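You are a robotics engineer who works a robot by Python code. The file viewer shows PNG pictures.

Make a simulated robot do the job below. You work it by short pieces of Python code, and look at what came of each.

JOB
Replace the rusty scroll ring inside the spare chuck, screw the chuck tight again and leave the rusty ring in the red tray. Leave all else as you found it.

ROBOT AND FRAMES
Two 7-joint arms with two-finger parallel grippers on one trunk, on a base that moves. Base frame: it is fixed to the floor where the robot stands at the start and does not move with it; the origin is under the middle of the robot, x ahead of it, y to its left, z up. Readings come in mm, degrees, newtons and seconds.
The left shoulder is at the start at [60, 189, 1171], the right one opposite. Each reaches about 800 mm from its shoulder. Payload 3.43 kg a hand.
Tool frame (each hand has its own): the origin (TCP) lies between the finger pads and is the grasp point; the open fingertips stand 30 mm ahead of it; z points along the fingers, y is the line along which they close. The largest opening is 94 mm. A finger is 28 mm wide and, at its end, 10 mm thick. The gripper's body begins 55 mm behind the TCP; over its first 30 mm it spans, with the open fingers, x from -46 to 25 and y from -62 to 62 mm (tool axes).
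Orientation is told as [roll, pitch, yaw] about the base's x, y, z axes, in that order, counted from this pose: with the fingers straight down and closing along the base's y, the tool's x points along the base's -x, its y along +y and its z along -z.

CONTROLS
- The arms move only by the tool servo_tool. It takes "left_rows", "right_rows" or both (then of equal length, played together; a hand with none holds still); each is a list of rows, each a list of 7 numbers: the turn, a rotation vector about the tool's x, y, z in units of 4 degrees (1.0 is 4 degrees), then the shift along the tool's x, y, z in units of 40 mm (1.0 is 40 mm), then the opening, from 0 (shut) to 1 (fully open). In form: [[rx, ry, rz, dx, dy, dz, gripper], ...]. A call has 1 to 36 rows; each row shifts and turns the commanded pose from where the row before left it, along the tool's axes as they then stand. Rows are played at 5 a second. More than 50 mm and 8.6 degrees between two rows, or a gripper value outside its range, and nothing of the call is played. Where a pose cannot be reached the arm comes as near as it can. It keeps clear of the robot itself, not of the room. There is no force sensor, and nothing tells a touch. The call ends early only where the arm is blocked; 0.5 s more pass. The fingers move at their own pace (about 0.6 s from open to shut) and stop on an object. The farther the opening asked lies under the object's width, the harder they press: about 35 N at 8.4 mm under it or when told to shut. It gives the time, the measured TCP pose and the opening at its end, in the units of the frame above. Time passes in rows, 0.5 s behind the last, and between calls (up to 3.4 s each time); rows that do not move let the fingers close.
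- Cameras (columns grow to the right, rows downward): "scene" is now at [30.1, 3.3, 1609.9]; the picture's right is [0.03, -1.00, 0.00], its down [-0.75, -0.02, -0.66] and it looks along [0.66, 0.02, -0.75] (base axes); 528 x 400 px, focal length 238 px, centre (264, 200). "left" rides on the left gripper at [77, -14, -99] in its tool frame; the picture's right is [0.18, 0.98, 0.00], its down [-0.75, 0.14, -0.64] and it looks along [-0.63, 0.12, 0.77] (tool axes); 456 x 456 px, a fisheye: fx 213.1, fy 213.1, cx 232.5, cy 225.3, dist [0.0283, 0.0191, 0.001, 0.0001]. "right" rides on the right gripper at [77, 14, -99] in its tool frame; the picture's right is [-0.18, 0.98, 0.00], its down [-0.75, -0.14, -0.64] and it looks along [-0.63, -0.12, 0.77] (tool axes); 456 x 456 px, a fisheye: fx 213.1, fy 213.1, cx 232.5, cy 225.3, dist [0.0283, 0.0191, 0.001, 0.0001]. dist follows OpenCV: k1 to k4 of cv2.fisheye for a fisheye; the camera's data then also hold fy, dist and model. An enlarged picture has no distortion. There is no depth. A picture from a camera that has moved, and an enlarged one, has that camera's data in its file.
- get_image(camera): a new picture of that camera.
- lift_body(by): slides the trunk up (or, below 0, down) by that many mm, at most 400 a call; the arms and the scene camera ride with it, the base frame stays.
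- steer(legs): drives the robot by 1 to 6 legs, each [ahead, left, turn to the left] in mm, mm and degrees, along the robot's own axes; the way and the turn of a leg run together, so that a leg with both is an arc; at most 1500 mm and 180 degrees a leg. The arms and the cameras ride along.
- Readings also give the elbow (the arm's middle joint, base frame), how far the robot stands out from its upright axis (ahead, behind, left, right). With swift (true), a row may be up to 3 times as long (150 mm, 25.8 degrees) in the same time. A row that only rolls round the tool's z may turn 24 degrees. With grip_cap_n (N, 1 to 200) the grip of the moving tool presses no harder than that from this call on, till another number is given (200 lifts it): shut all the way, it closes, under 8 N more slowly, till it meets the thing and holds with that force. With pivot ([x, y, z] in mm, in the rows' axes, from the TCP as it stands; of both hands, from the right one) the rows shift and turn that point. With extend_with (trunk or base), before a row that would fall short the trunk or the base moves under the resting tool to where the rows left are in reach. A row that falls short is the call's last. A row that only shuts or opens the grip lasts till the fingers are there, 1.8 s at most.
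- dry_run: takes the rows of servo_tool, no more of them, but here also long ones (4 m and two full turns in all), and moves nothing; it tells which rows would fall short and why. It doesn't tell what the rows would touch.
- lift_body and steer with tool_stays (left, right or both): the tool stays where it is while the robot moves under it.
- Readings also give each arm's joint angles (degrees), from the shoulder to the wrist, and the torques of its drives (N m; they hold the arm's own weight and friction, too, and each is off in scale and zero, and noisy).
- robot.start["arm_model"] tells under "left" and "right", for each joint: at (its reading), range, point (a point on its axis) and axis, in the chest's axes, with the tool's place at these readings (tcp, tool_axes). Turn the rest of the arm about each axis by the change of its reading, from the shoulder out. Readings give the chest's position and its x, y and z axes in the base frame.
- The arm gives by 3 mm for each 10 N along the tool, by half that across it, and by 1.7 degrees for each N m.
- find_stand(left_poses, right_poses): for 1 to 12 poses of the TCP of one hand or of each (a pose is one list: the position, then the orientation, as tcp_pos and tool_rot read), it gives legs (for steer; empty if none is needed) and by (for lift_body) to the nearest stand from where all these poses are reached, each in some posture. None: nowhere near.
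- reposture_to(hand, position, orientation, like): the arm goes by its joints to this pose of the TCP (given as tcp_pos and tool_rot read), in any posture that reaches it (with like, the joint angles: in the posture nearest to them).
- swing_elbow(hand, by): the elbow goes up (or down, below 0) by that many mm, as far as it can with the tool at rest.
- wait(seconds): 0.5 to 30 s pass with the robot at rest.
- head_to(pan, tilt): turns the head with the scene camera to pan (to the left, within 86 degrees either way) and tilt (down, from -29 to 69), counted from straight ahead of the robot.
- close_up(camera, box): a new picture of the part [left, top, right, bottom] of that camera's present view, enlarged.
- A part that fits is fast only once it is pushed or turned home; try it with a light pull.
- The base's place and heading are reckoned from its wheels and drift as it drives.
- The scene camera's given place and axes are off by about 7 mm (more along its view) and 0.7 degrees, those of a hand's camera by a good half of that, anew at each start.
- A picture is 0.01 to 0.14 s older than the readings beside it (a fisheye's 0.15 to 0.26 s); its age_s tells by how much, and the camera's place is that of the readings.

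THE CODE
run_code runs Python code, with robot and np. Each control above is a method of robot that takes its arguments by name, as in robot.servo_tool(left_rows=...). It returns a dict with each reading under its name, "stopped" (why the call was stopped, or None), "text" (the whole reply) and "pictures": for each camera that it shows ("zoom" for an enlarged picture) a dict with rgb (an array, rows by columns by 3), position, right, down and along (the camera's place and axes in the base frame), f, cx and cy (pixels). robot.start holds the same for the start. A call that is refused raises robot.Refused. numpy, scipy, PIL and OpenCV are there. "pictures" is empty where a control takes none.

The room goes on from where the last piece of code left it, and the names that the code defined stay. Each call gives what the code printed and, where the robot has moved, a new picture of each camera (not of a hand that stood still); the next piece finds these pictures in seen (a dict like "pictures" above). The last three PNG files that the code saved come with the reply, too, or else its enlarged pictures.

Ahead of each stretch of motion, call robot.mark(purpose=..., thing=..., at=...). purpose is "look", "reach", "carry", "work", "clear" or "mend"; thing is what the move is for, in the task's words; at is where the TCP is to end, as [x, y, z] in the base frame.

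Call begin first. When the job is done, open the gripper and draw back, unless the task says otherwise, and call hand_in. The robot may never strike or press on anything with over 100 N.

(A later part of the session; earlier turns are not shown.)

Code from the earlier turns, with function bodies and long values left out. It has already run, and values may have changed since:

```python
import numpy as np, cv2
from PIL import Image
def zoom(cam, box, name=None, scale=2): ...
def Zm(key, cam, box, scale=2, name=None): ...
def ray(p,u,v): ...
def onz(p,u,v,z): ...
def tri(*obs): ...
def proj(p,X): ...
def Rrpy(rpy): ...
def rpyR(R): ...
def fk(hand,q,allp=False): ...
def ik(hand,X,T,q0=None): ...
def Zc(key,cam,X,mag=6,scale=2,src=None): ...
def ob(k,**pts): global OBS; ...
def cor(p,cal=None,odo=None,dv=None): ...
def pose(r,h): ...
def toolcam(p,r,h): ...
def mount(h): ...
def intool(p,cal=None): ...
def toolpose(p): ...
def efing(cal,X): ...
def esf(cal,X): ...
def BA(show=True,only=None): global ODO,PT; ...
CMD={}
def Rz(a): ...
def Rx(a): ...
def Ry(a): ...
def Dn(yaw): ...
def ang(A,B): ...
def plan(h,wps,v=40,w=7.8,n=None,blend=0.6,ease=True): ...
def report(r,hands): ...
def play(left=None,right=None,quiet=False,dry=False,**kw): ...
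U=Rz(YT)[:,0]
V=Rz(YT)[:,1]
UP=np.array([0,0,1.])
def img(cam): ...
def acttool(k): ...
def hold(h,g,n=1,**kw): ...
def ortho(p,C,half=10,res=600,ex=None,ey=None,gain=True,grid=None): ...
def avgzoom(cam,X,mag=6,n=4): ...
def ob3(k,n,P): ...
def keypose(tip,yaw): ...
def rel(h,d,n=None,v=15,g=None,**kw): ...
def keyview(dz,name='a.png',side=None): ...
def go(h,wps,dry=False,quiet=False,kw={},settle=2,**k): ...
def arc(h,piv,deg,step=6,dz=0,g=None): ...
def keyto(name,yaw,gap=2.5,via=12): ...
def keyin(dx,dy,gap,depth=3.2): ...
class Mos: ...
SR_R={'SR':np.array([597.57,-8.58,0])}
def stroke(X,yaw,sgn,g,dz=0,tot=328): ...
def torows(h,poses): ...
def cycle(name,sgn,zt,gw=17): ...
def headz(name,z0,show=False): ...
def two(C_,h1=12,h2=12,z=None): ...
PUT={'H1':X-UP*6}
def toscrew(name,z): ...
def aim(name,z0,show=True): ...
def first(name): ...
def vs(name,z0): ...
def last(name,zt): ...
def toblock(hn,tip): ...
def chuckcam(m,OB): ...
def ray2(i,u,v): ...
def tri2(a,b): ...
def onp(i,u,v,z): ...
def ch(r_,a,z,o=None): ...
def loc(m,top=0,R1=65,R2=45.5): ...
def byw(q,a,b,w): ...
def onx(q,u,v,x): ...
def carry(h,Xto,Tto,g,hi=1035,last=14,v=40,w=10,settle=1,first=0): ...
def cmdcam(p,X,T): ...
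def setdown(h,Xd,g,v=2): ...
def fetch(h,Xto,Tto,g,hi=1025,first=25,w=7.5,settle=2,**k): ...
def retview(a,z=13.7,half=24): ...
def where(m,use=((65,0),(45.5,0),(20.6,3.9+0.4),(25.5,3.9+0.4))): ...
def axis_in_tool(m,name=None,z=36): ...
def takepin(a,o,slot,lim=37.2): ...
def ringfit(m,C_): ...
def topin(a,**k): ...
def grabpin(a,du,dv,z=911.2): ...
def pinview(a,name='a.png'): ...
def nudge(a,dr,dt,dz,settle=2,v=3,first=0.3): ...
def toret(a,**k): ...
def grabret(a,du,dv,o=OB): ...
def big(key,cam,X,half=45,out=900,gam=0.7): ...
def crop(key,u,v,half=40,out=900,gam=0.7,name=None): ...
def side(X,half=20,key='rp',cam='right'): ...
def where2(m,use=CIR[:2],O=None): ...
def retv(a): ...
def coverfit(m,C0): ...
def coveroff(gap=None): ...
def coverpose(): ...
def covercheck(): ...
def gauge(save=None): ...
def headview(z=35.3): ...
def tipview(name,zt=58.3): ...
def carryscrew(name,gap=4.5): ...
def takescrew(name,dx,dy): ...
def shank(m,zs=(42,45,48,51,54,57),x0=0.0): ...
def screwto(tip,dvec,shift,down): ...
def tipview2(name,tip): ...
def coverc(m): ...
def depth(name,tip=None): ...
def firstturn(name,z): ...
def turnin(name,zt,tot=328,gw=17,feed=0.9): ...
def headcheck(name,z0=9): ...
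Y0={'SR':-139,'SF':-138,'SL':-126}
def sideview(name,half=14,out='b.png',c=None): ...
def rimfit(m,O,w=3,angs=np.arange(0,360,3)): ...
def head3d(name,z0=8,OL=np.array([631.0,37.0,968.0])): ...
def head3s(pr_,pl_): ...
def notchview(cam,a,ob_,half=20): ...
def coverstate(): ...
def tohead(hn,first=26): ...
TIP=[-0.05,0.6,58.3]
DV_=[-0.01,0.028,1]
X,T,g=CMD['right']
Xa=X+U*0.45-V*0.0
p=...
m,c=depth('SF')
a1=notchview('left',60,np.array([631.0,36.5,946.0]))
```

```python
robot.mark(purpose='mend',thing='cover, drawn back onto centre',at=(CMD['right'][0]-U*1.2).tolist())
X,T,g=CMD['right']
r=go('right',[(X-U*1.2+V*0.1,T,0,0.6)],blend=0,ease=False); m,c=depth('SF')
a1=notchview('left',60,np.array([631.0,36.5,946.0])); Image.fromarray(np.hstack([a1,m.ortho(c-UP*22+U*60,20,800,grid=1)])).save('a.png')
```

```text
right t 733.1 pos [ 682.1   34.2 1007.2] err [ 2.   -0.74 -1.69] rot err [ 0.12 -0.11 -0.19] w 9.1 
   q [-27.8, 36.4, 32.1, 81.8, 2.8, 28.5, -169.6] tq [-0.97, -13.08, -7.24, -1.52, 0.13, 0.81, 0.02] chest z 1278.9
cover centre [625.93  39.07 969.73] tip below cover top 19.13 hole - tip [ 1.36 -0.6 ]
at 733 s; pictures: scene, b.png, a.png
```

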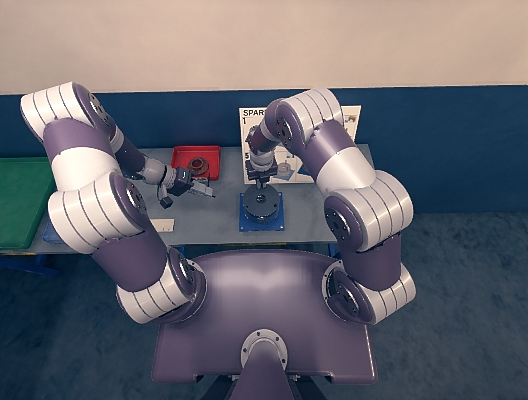

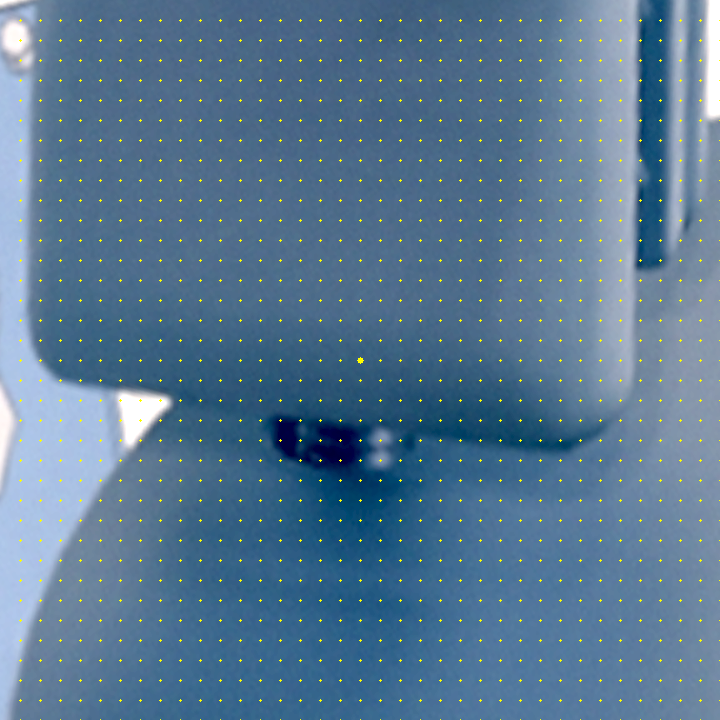

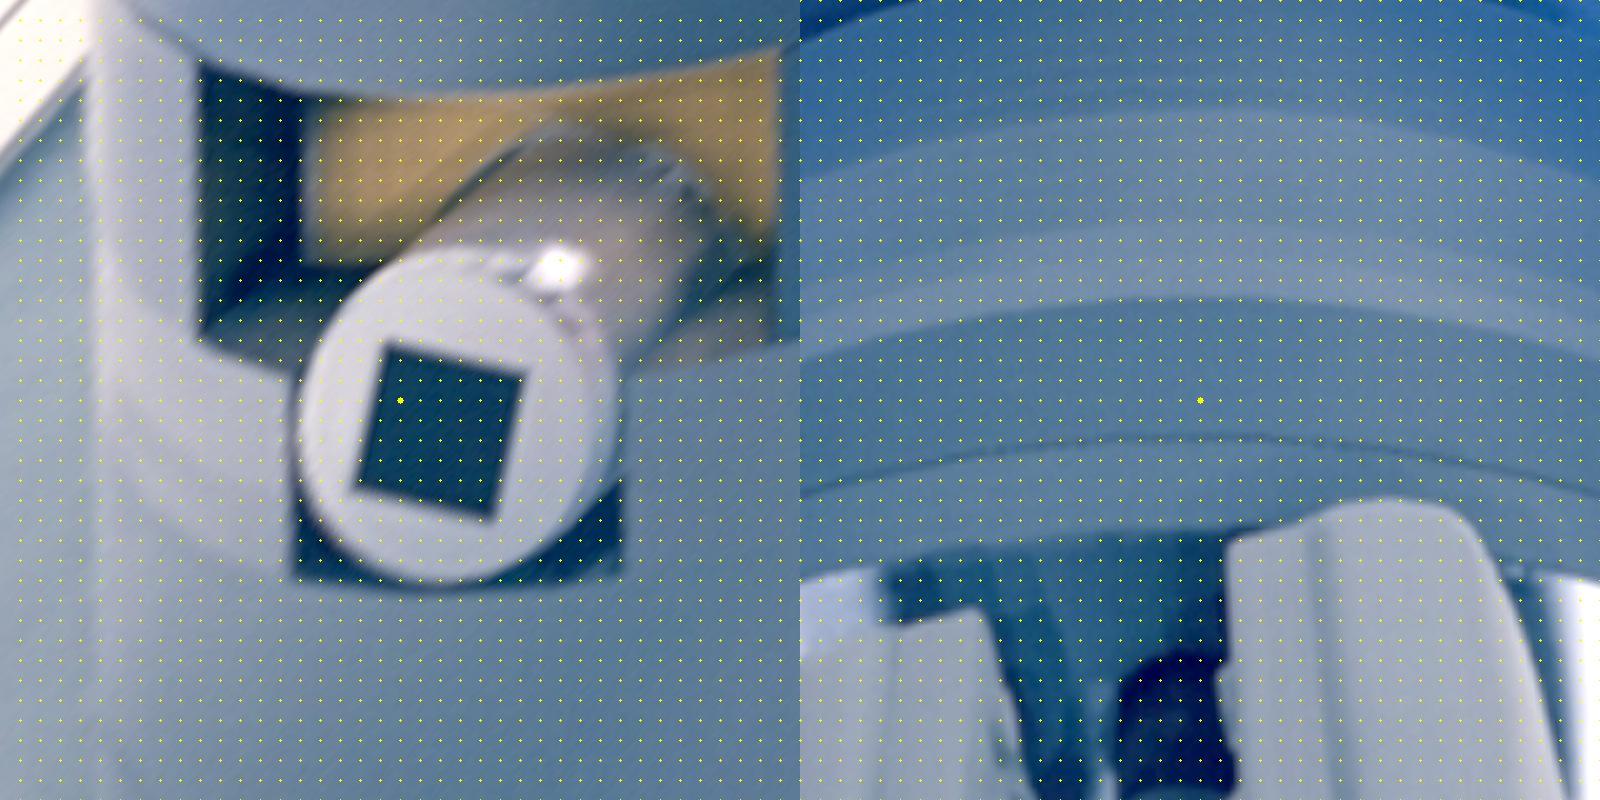

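```python
X,T,g=CMD['right']
p=plan('right',[(X-U*0.6,T,0,0.3),(X+U*1.7-V*0.4-UP*1.2,T,0,1.2)],blend=0,ease=False)
r=play(right=p[:2]+[p[1]]+p[2:]+[p[-1]]*2); m,c=depth('SF')
a1=notchview('left',60,np.array([631.0,36.5,946.0])); a2=notchview('scene',180,np.array([630,37,938.0]),half=26); Image.fromarray(np.hstack([a1,a2])).save('a.png')
```

```text
right t 734.8 pos [ 682.3   33.2 1006. ] err [ 0.53 -1.24 -1.69] rot err [-0.02  0.07 -0.19] w 9.1 
   q [-27.7, 37.0, 31.8, 81.2, 3.1, 29.1, -169.9] tq [-0.01, -13.79, -8.55, -3.51, -0.03, -0.06, -0.01] chest z 1276.6
cover centre [627.04  38.39 969.19] tip below cover top 19.79 hole - tip [ 0.81 -0.77]
at 735 s; pictures: scene, b.png, a.png
```

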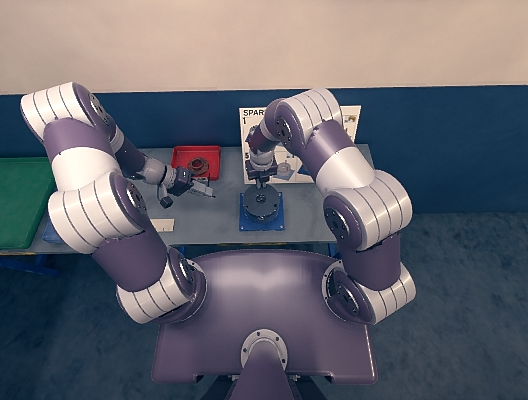

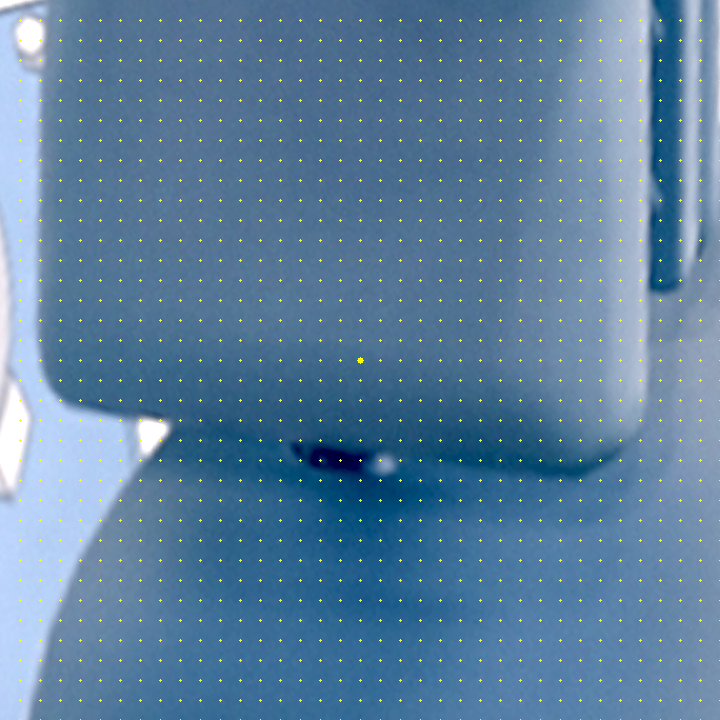

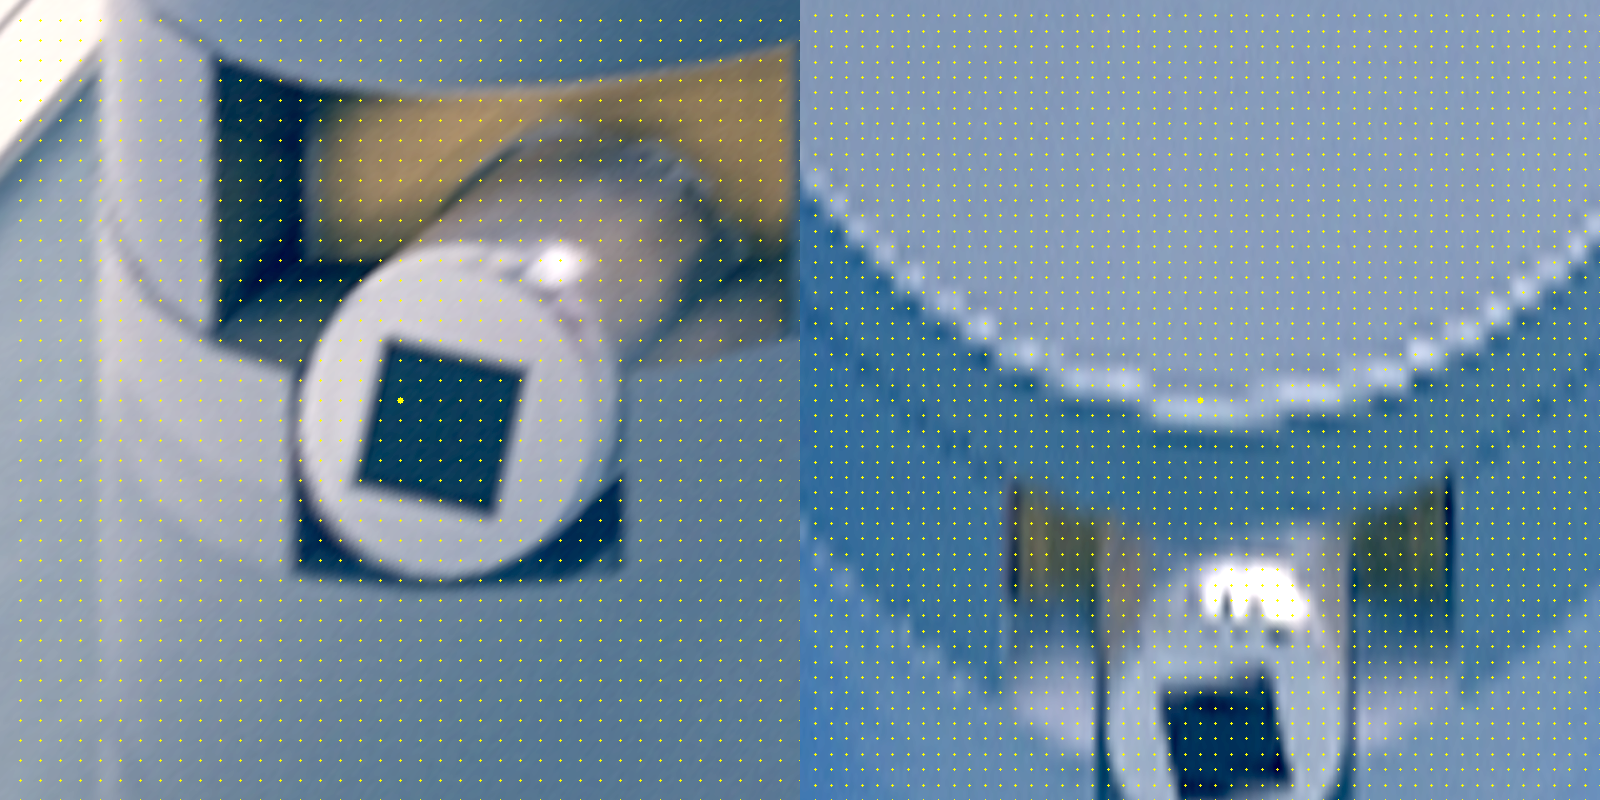

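```python
robot.mark(purpose='carry',thing='screw, into its hole in the cover',at=(SR_R['SF']+UP*1003).tolist())
X,T,g=CMD['right']; Xa=X+U*0.55-V*0.5
go('right',[(Xa-UP*1.0,T,0,1.2),(Xa-UP*4.4,T,0,1.5)],blend=0,ease=False); m,c=depth('SF')
```

```text
right t 736.1 pos [ 682.8   33.5 1001.4] err [ 0.51 -0.4  -1.89] rot err [ 0.06  0.19 -0.09] w 8.5 
   q [-27.4, 37.7, 32.0, 80.7, 3.6, 28.8, -170.7] tq [2.02, -13.68, -8.78, -3.75, -0.58, -0.27, 0.0] chest z 1277.8
cover centre [627.3   38.23 968.86] tip below cover top 23.86 hole - tip [ 0.55 -0.4 ]
at 736 s; pictures: scene, right, b.png
```

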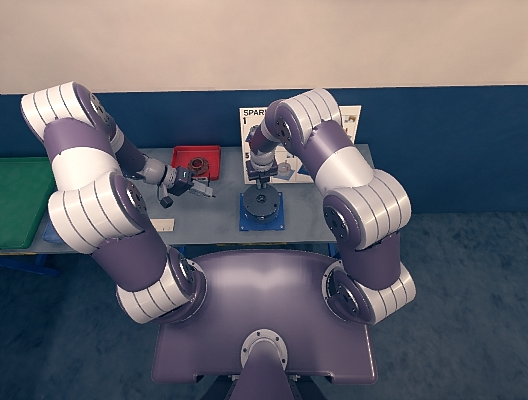

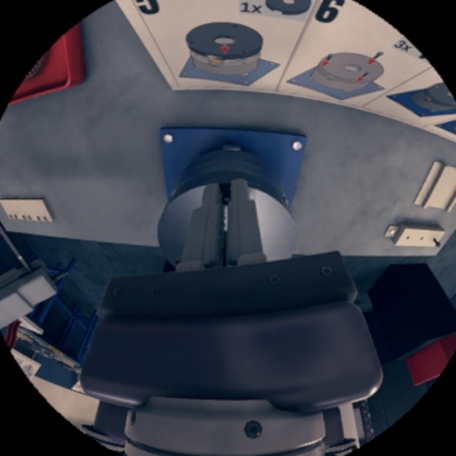

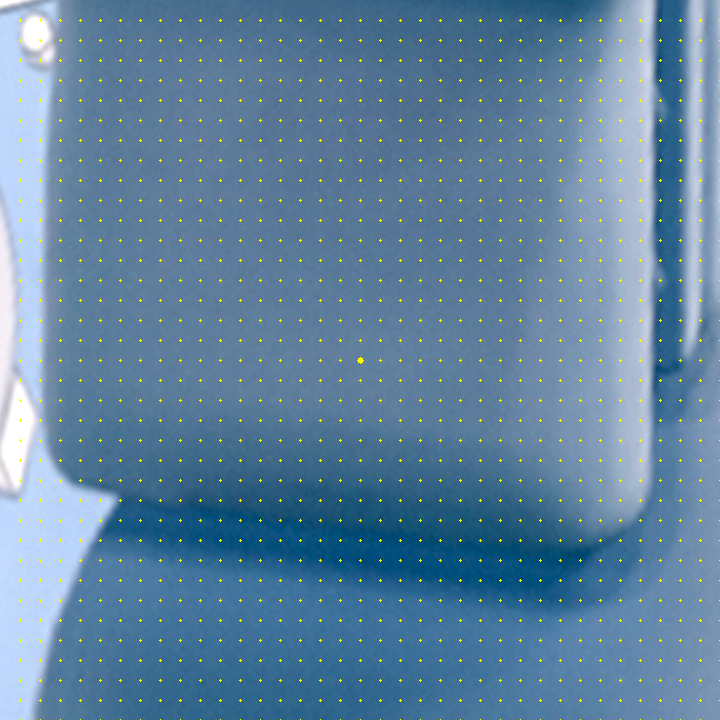

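```python
SR_R['SF']=np.array([683.9,35.3,0])
def firstturn(name,z,feed=0.6):
    robot.mark(purpose='work',thing='screw, turned in by hand',at=(SR_R[name]+UP*1002.6).tolist())
    y=Y0[name]+328; X0=SR_R[name]+UP*z
    p=plan('right',[(X0,Dn(y),0,2)],w=1.5,ease=False)
    p2,X1,y1=stroke(X0,y,-1,0,-feed)
    r=play(right=p+p2+[p2[-1]]); return play(right=[(X1,Dn(y1),17)]*2,quiet=True)
firstturn('SF',1003.6); headcheck('SF',8.2)
```

```text
right t 740.1 pos [ 682.8   33.9 1001.1] err [-1.1 -1.4 -1.9] rot err [ 0.02  0.28 -0.7 ] w 8.4 
   q [-28.3, 38.9, 31.1, 79.7, 0.3, 30.5, 161.6] tq [0.4, -15.76, -10.21, -5.28, 0.0, -1.22, -0.02] chest z 1277.6
cover [626.56  37.53 970.29] head top over cover 7.53 n 41 across -1.04
at 741 s; pictures: scene, right, a.png
```

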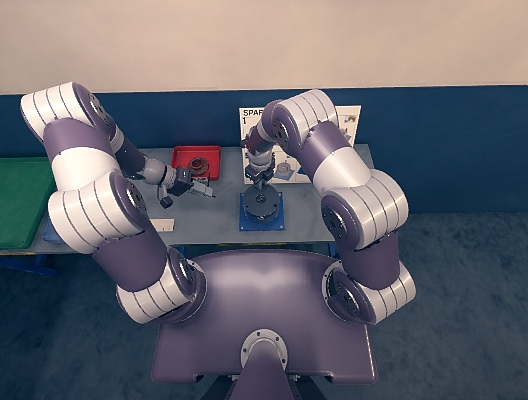

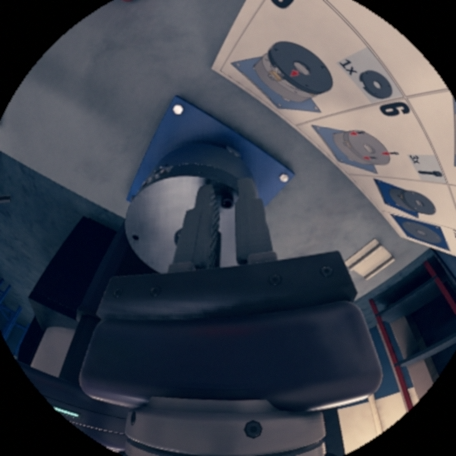

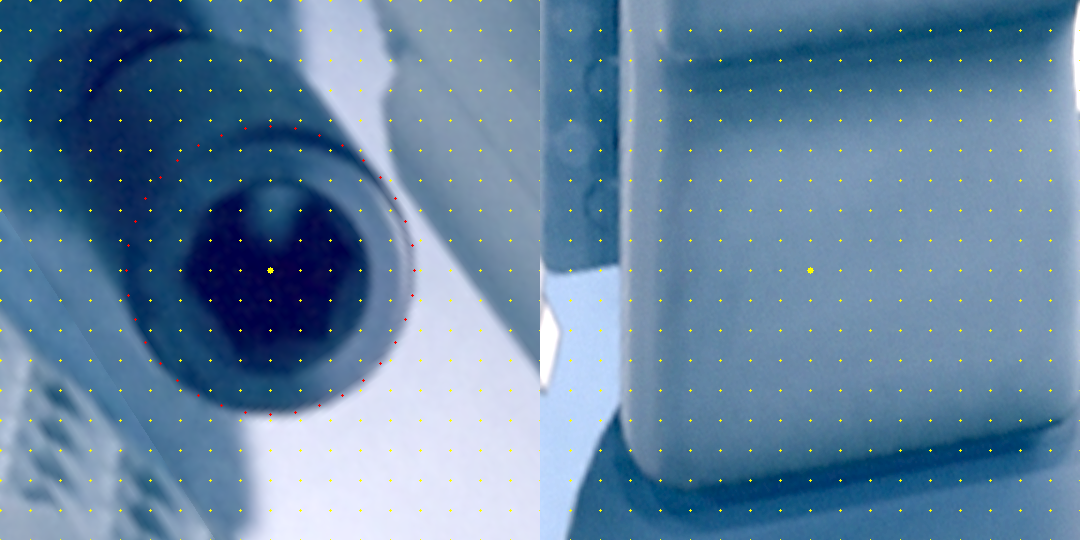

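```python
SR_R['SF']=np.array([683.3,35.3,0])
turnin('SF',1003.7,feed=0.7); headcheck('SF',7.3); im1=np.array(Image.open('a.png'))[:,:540]
a1=notchview('left',60,np.array([631.0,36.5,946.0])); Image.fromarray(a1).save('b.png')
```

```text
right t 748.0 pos [ 681.6   34.5 1000.3] err [-1.7 -0.8 -2.7] rot err [ 0.07 -0.07 -0.3 ] w 8.6 
   q [-28.4, 38.5, 31.6, 79.8, 0.0, 29.9, 161.5] tq [-0.04, -14.76, -8.63, -3.18, -0.07, -0.21, -0.04] chest z 1276.6
cover [627.3   38.07 970.64] head top over cover 6.78 n 35 across -0.91
at 749 s; pictures: scene, a.png, b.png
```

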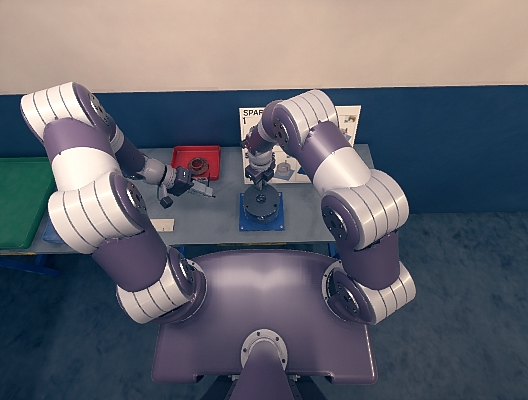

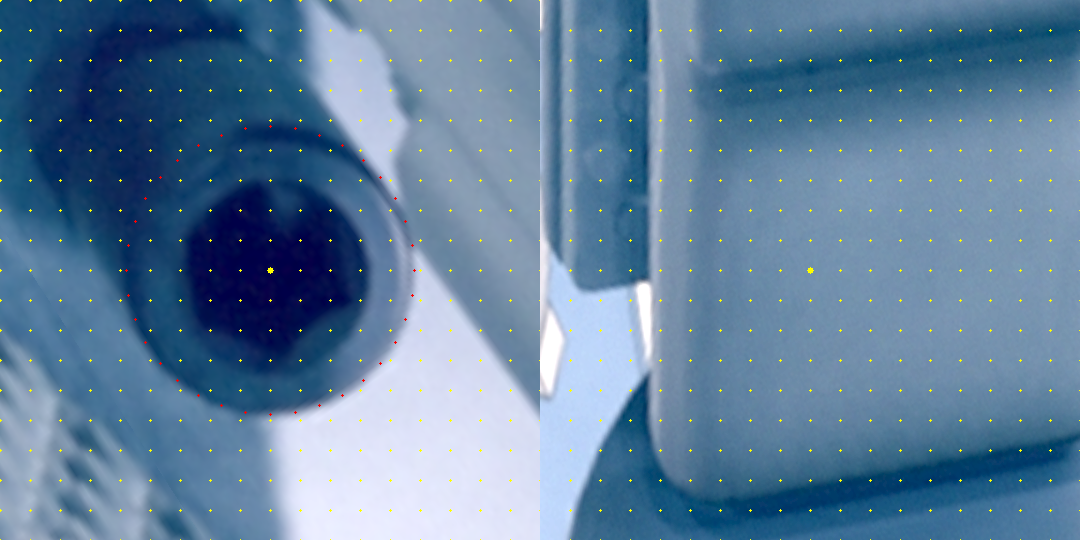

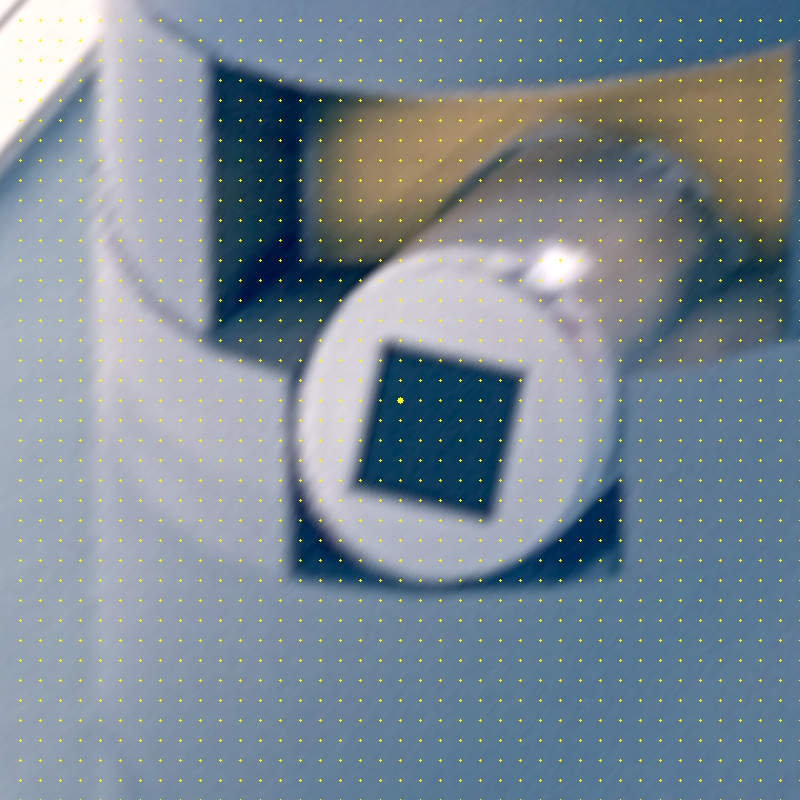

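```python
turnin('SF',1004.0,feed=0.6); headcheck('SF',6.3); Image.open('a.png').crop((0,0,540,540)).save('c.png')
X=CMD['right'][0]
r=play(right=[(X,Dn(y),17) for y in (-130,-106,-82,-66,-66,-66)])
sideview('SF')
```

```text
right t 755.9 pos [ 683.8   33.4 1000.5] err [ 0.5 -1.9 -2.9] rot err [ 0.16  0.27 -0.4 ] w 8.2 
   q [-28.3, 38.4, 31.7, 79.5, 0.5, 30.5, 161.2] tq [0.01, -14.38, -8.89, -3.58, -0.15, -0.02, -0.03] chest z 1276.6
cover [627.75  37.96 970.65] head top over cover 5.67 n 41 across -1.11
right t 757.9 pos [ 683.7   34.  1002.4] err [ 0.4 -1.3 -1. ] rot err [-0.05 -0.13 -0.4 ] w 17.1 
   q [-28.5, 38.2, 31.8, 79.6, -0.3, 30.2, 90.1] tq [0.26, -13.83, -8.58, -3.41, 0.09, 0.06, 0.03] chest z 1276.6
elevation 27.95577061118124
at 758 s; pictures: scene, right, a.png, c.png, b.png
```

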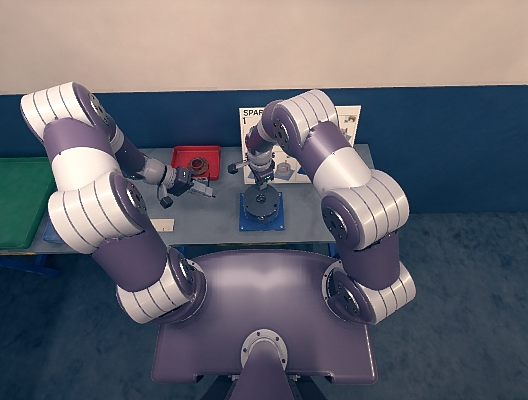

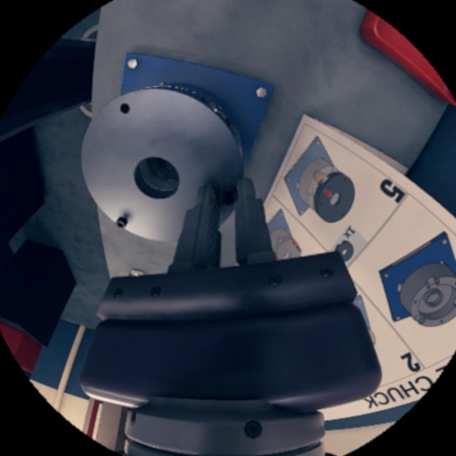

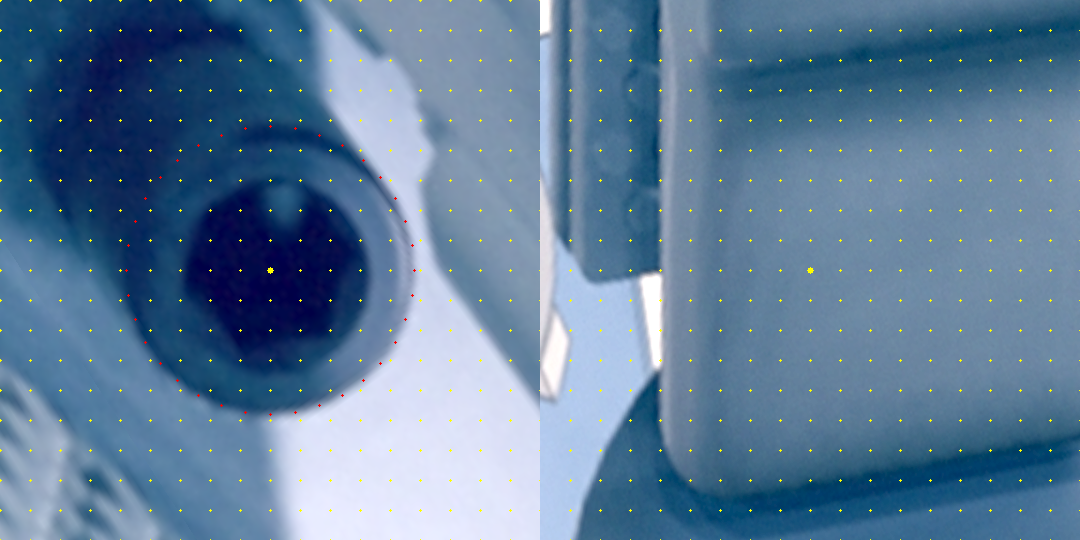

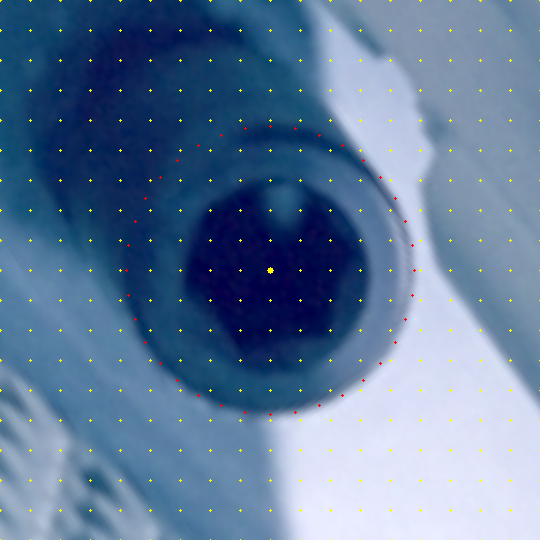

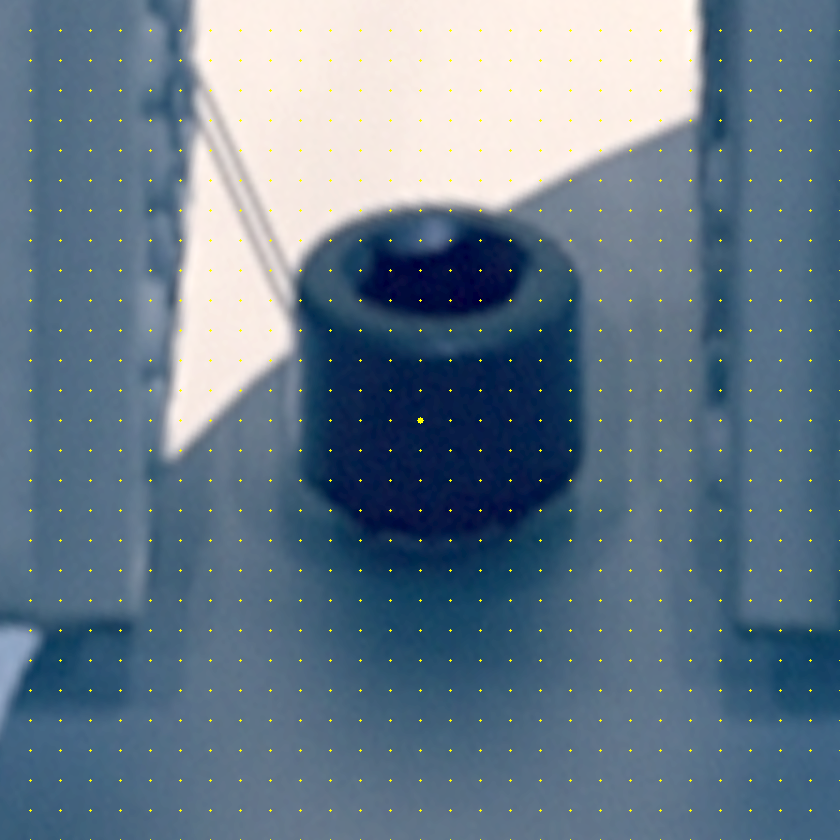

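```python
def turnin2(name,zt,y_now,tot=328,gw=17,feed=0.5,parts=2):
    X,T,_=CMD['right']; ya=Y0[name]+tot; back=ya-y_now; n=int(np.ceil((back-16)/24)); ys=y_now+np.cumsum([8]+[(back-16)/n]*n+[8])
    Xg=SR_R[name]+UP*zt; p=[(X,Dn(y),gw) for y in ys]; p[-1]=(Xg,p[-1][1],gw)
    p2,X1,y1=stroke(Xg,ya,-1,0,-feed,tot=tot)
    r=play(right=p+[(Xg,Dn(ya),0)]+p2)
    return play(right=[(X1,Dn(y1),gw)]*2,quiet=True)
turnin2('SF',1003.9,-66); headcheck('SF',5.6)
```

```text
right t 765.1 pos [ 683.5   33.8 1001.6] err [ 0.2 -1.5 -1.8] rot err [ 0.02  0.42 -0.1 ] w 8.6 
   q [-28.3, 38.5, 31.6, 79.5, 0.3, 30.5, 161.0] tq [0.21, -17.23, -10.34, -4.04, -0.15, -0.05, 0.0] chest z 1276.5
cover [626.9   38.59 968.95] head top over cover 4.99 n 41 across -0.61
at 767 s; pictures: scene, right, a.png
```

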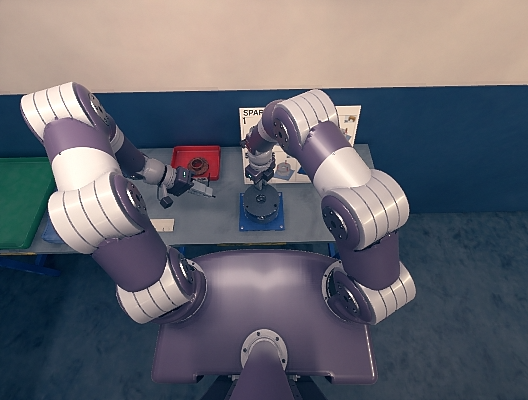

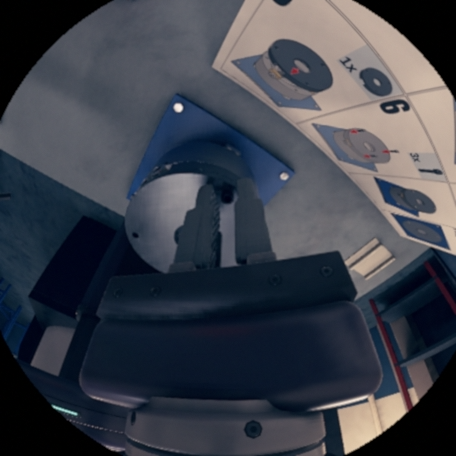

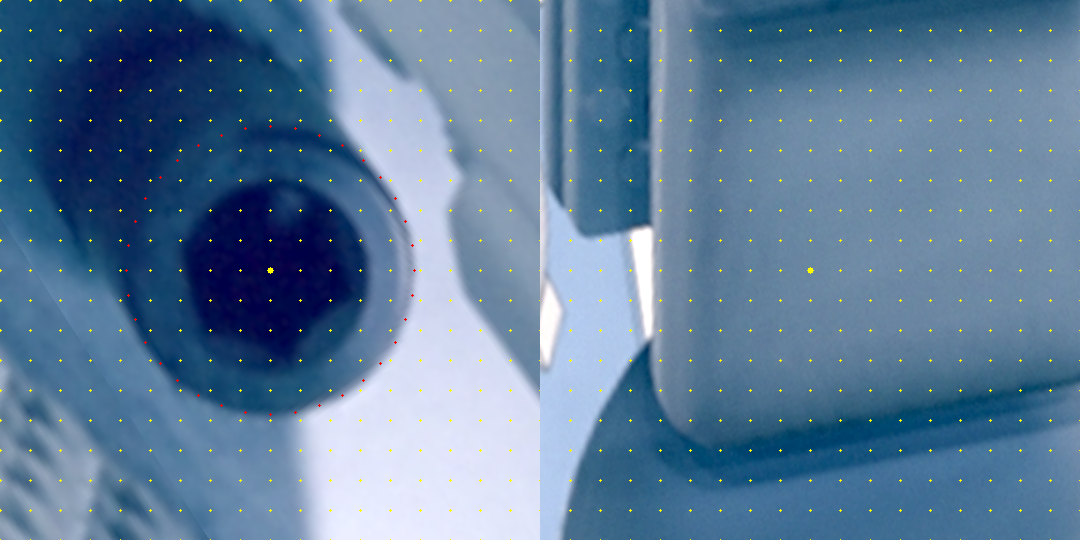

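```python
robot.mark(purpose='reach',thing='third screw, in the block',at=PUT['H3'].tolist())
X=CMD['right'][0]
r=play(right=[(X+UP*z,Dn(y),18) for y,z in ((-130,1.5),(-106,4),(-82,7),(-66,9),(-66,9),(-66,9))],swift=True)
i1=sideview('SF',12,None); i2=sideview('SR',12,None); Image.fromarray(np.hstack([i1,i2])).save('b.png')
```

```text
right t 767.9 pos [ 683.4   33.8 1011.4] err [ 0.1 -1.5 -1. ] rot err [ 0.18  0.08 -0.3 ] w 17.6 
   q [-28.3, 37.0, 31.4, 80.3, 0.4, 31.2, 89.0] tq [0.22, -13.49, -8.75, -3.33, 0.11, 0.06, -0.01] chest z 1276.6
elevation 27.94798554789358
elevation 26.31168236666274
at 768 s; pictures: scene, right, b.png
```

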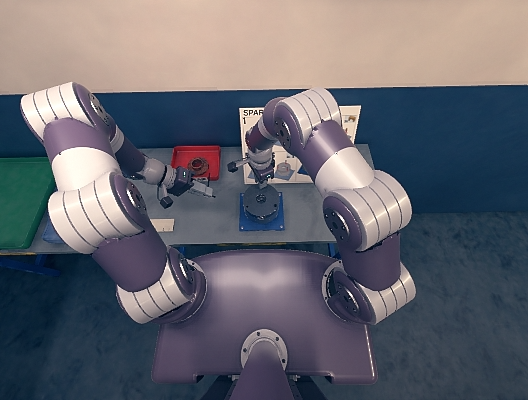

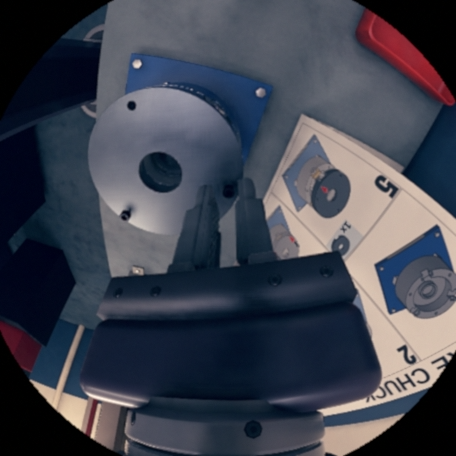

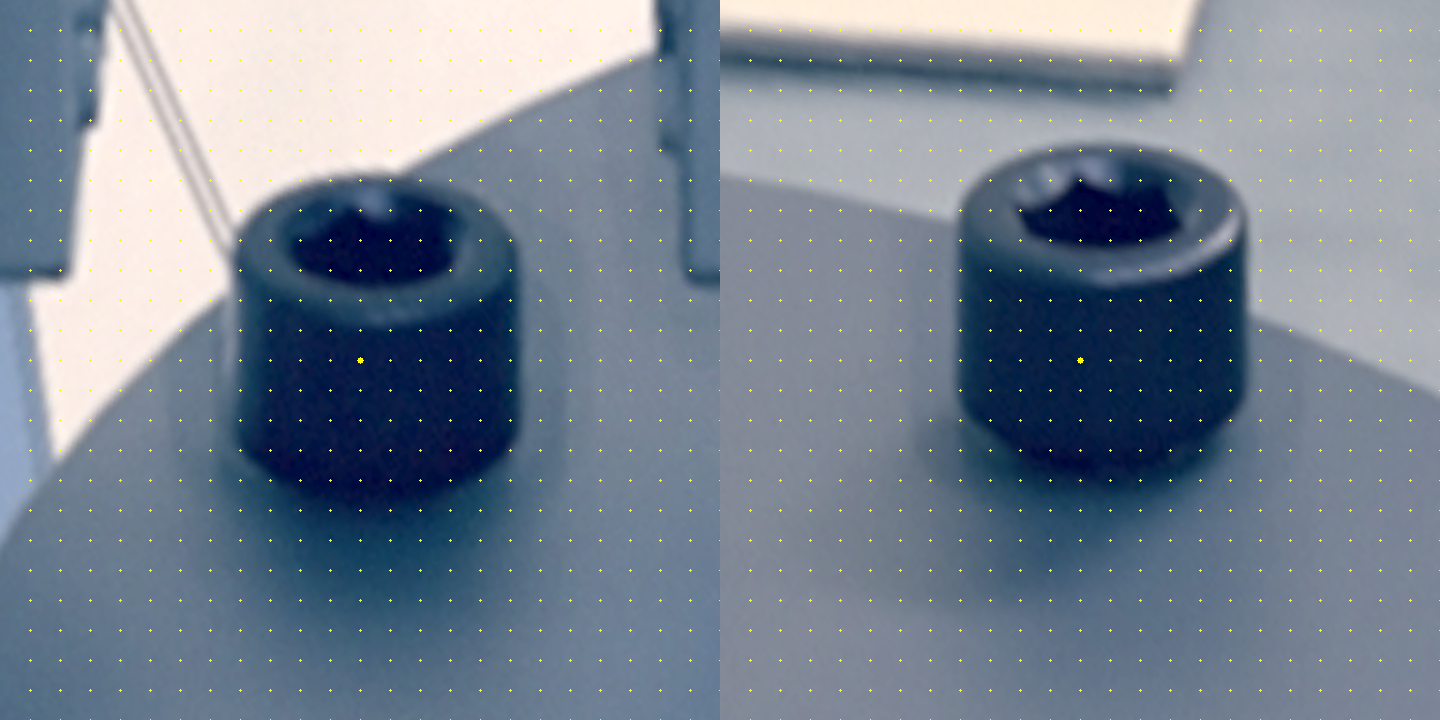

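```python
robot.mark(purpose='reach',thing='first screw, in the cover',at=(SR_R['SR']+UP*1003.8).tolist())
X=CMD['right'][0]; Xg=SR_R['SR']+UP*1003.8; ya=Y0['SR']+328
f=lambda k:Dn(-66+(ya+66)*k)
p=plan('right',[(X+(Xg-X)*[0.3,0.3,0]+UP*6,f(0.3),18),(X+(Xg-X)*[0.7,0.7,0]+UP*7,f(0.6),18),(Xg+UP*10,f(0.9),18),(Xg,f(1),17,5)],w=22,v=30,blend=0.4); p+=[p[-1]]
assert play(right=p,dry=True)
r=play(right=p,swift=True)
robot.mark(purpose='work',thing='first screw, turned in by hand',at=(SR_R['SR']+UP*1003.2).tolist())
p2,X1,y1=stroke(Xg,ya,-1,0,-0.6)
r=play(right=[(Xg,Dn(ya),0)]+p2); r=play(right=[(X1,Dn(y1),17)]*2,quiet=True); headcheck('SR',6)
```

```text
dry 15 every row is in reach
right t 771.1 pos [ 597.2   -9.1 1004.2] err [-0.2 -1.1  0.4] rot err [-0.18 -0.13 -0.4 ] w 17.6 
   q [-27.6, 23.2, 42.2, 98.3, -0.8, 16.2, -165.4] tq [-0.18, -11.5, -7.53, -1.93, -0.05, -0.1, -0.02] chest z 1276.6
right t 774.9 pos [ 597.9   -8.4 1002.6] err [ 0.5 -0.4 -0.6] rot err [ 0.01  0.14 -0.4 ] w 7.9 
   q [-27.4, 24.2, 40.7, 99.2, 0.5, 16.0, 161.2] tq [1.11, -11.37, -7.43, -1.81, -0.16, 0.0, -0.02] chest z 1276.6
cover [626.5   39.15 968.25] head top over cover 5.38 n 41 across 0.26
at 776 s; pictures: scene, right, a.png
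```

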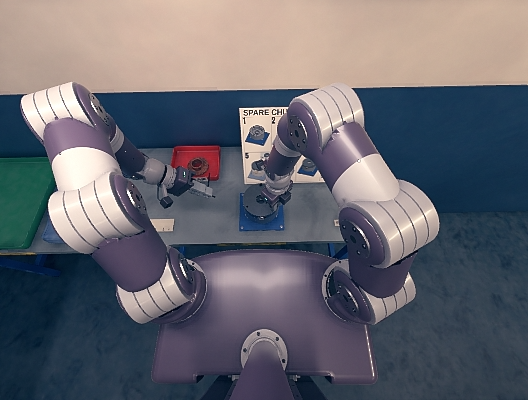

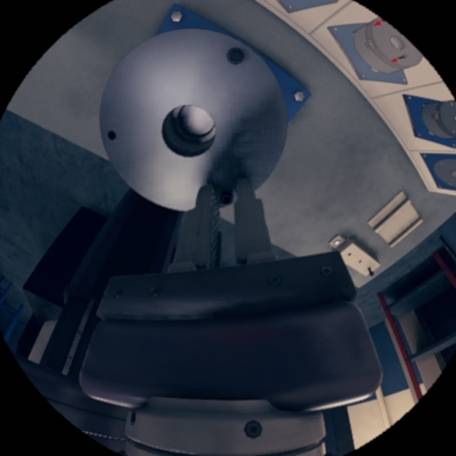

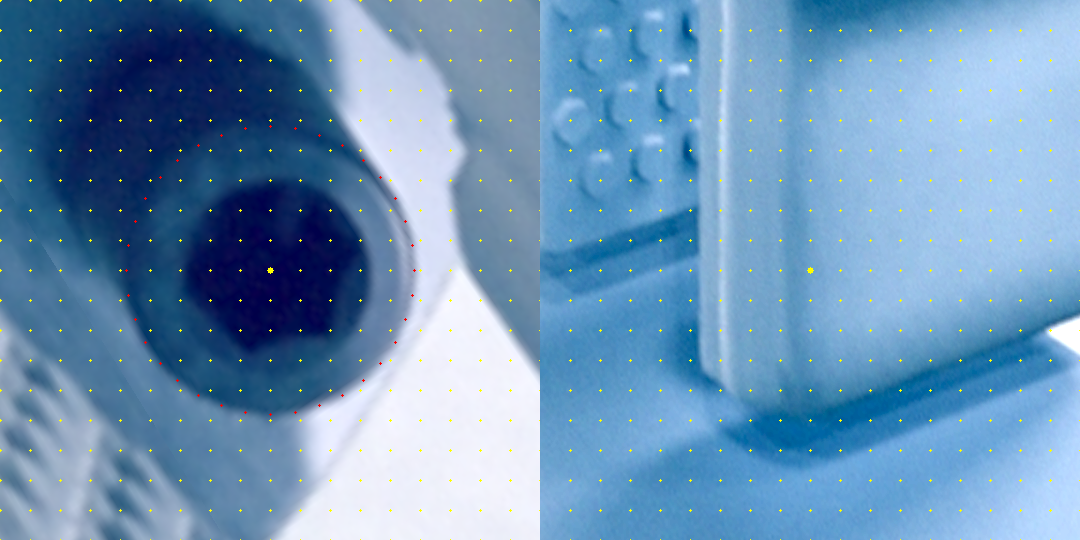

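```python
m=tohead('H3',first=16)
i1=sideview('SF',12,None); i2=sideview('SR',12,None); Image.fromarray(np.hstack([i1,i2])).save('b.png')
```

```text
dry 19 every row is in reach
right t 780.2 pos [ 549.3 -357.9  931.5] err [-1.66 -1.48 -0.8 ] rot err [ 0.21  0.09 -0.6 ] w 20.1 
   q [35.6, 37.1, 43.3, 89.4, 0.7, 10.2, -37.1] tq [-0.06, -12.31, -7.02, -1.7, -0.07, 0.07, -0.01] chest z 1277.6
elevation 28.141092304468877
elevation 26.51882972210342
at 780 s; pictures: scene, right, a.png, b.png
```

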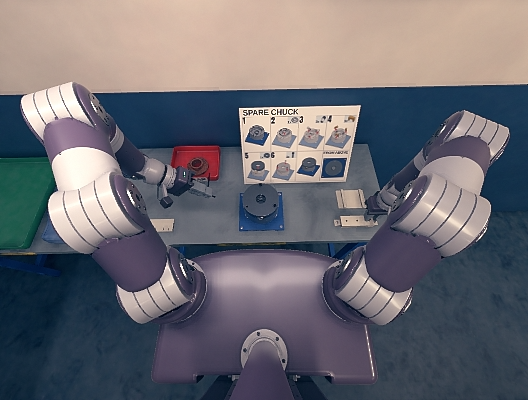

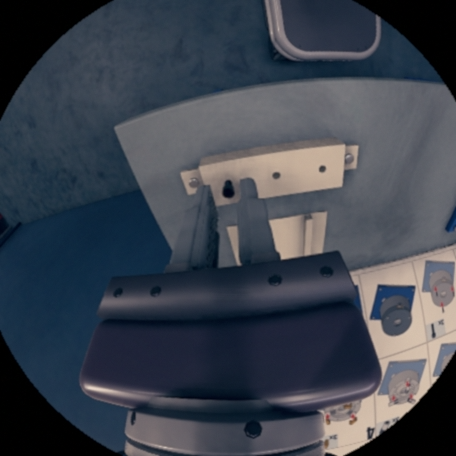

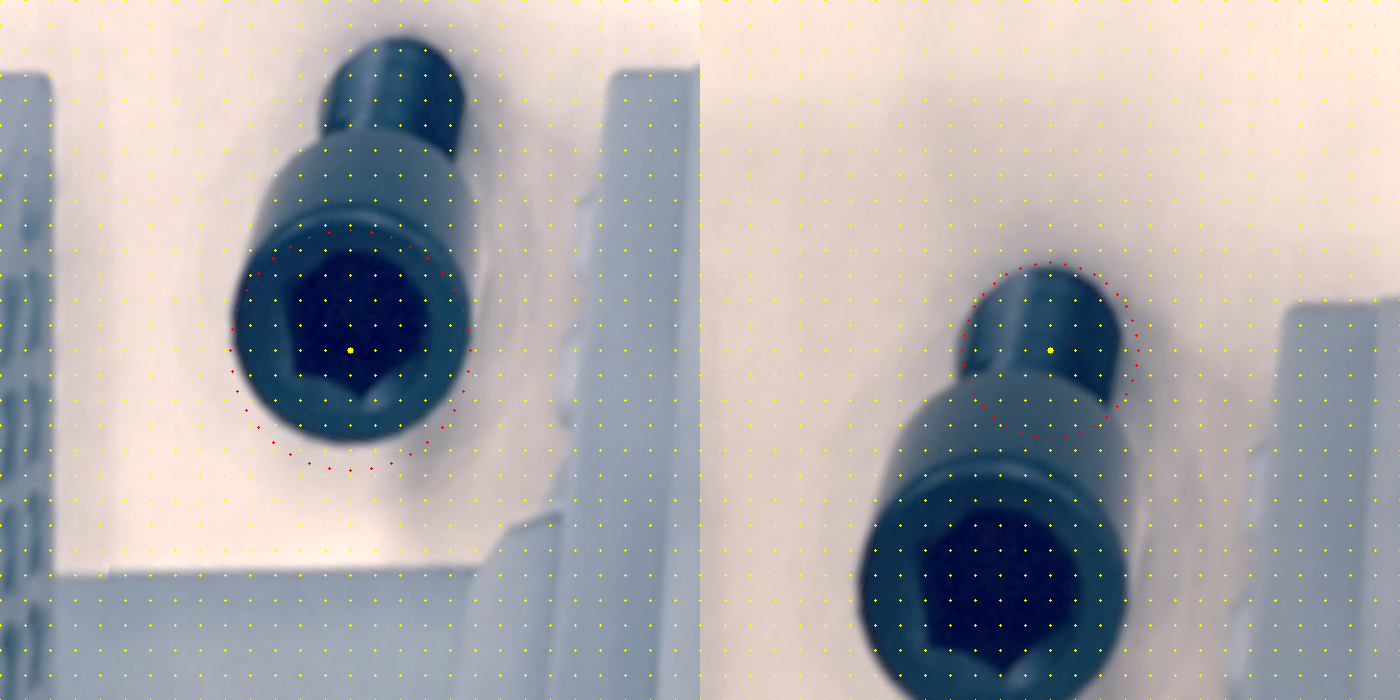

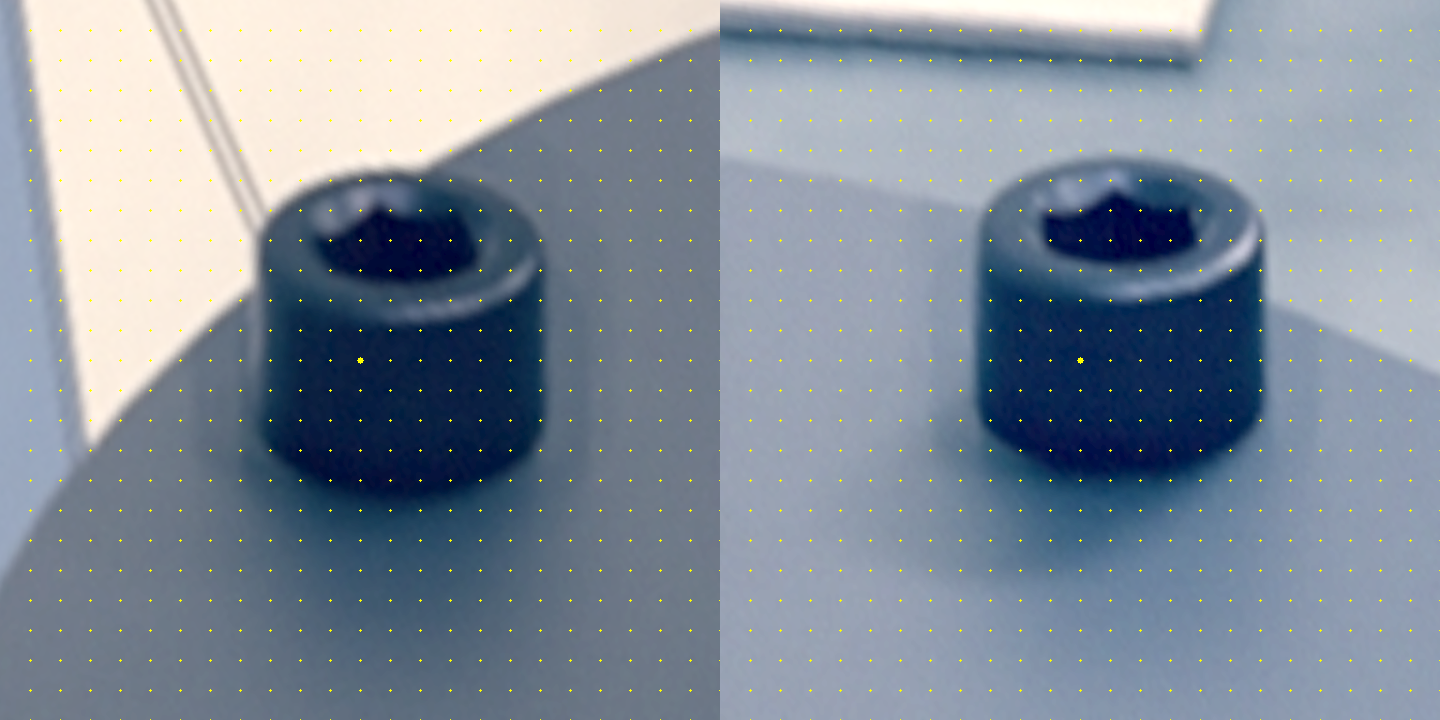

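```python
m,ht=takescrew('SL',0.8,-0.1); s_=shank(m)
```

```text
right t 781.7 pos [ 549.8 -356.5  920.5] err [-0.36 -0.03 -1.8 ] rot err [ 0.31  0.18 -0.5 ] w 8.4 
   q [35.5, 38.9, 43.5, 88.1, 0.3, 9.6, -36.7] tq [0.16, -12.55, -6.81, -1.62, -0.01, 0.0, -0.04] chest z 1277.6
dry 24 every row is in reach
right t 787.2 pos [ 604.3   89.2 1030.5] err [ 2.   0.2 -1.3] rot err [ 0.37  0.15 -0.6 ] w 8.4 
   q [-40.5, 27.7, 34.4, 91.1, 0.6, 26.7, -166.6] tq [0.32, -12.86, -7.92, -2.84, -0.01, -0.04, -0.04] chest z 1277.0
cover centre [626.08  36.85 969.37] 81 hole in tool [-1.69  1.42 62.43]
side view right is [-0.99 -0.15  0.  ] in tool [-0.97 -0.23  0.  ]
42 -4.32 1.60 centre -1.36 width 5.92
45 -4.52 1.44 centre -1.54 width 5.96
48 -4.72 1.24 centre -1.74 width 5.96
51 -4.88 1.04 centre -1.92 width 5.92
54 -5.12 0.84 centre -2.14 width 5.96
57 -5.32 0.72 centre -2.30 width 6.04
at 787 s; pictures: scene, right, a.png, b.png
```

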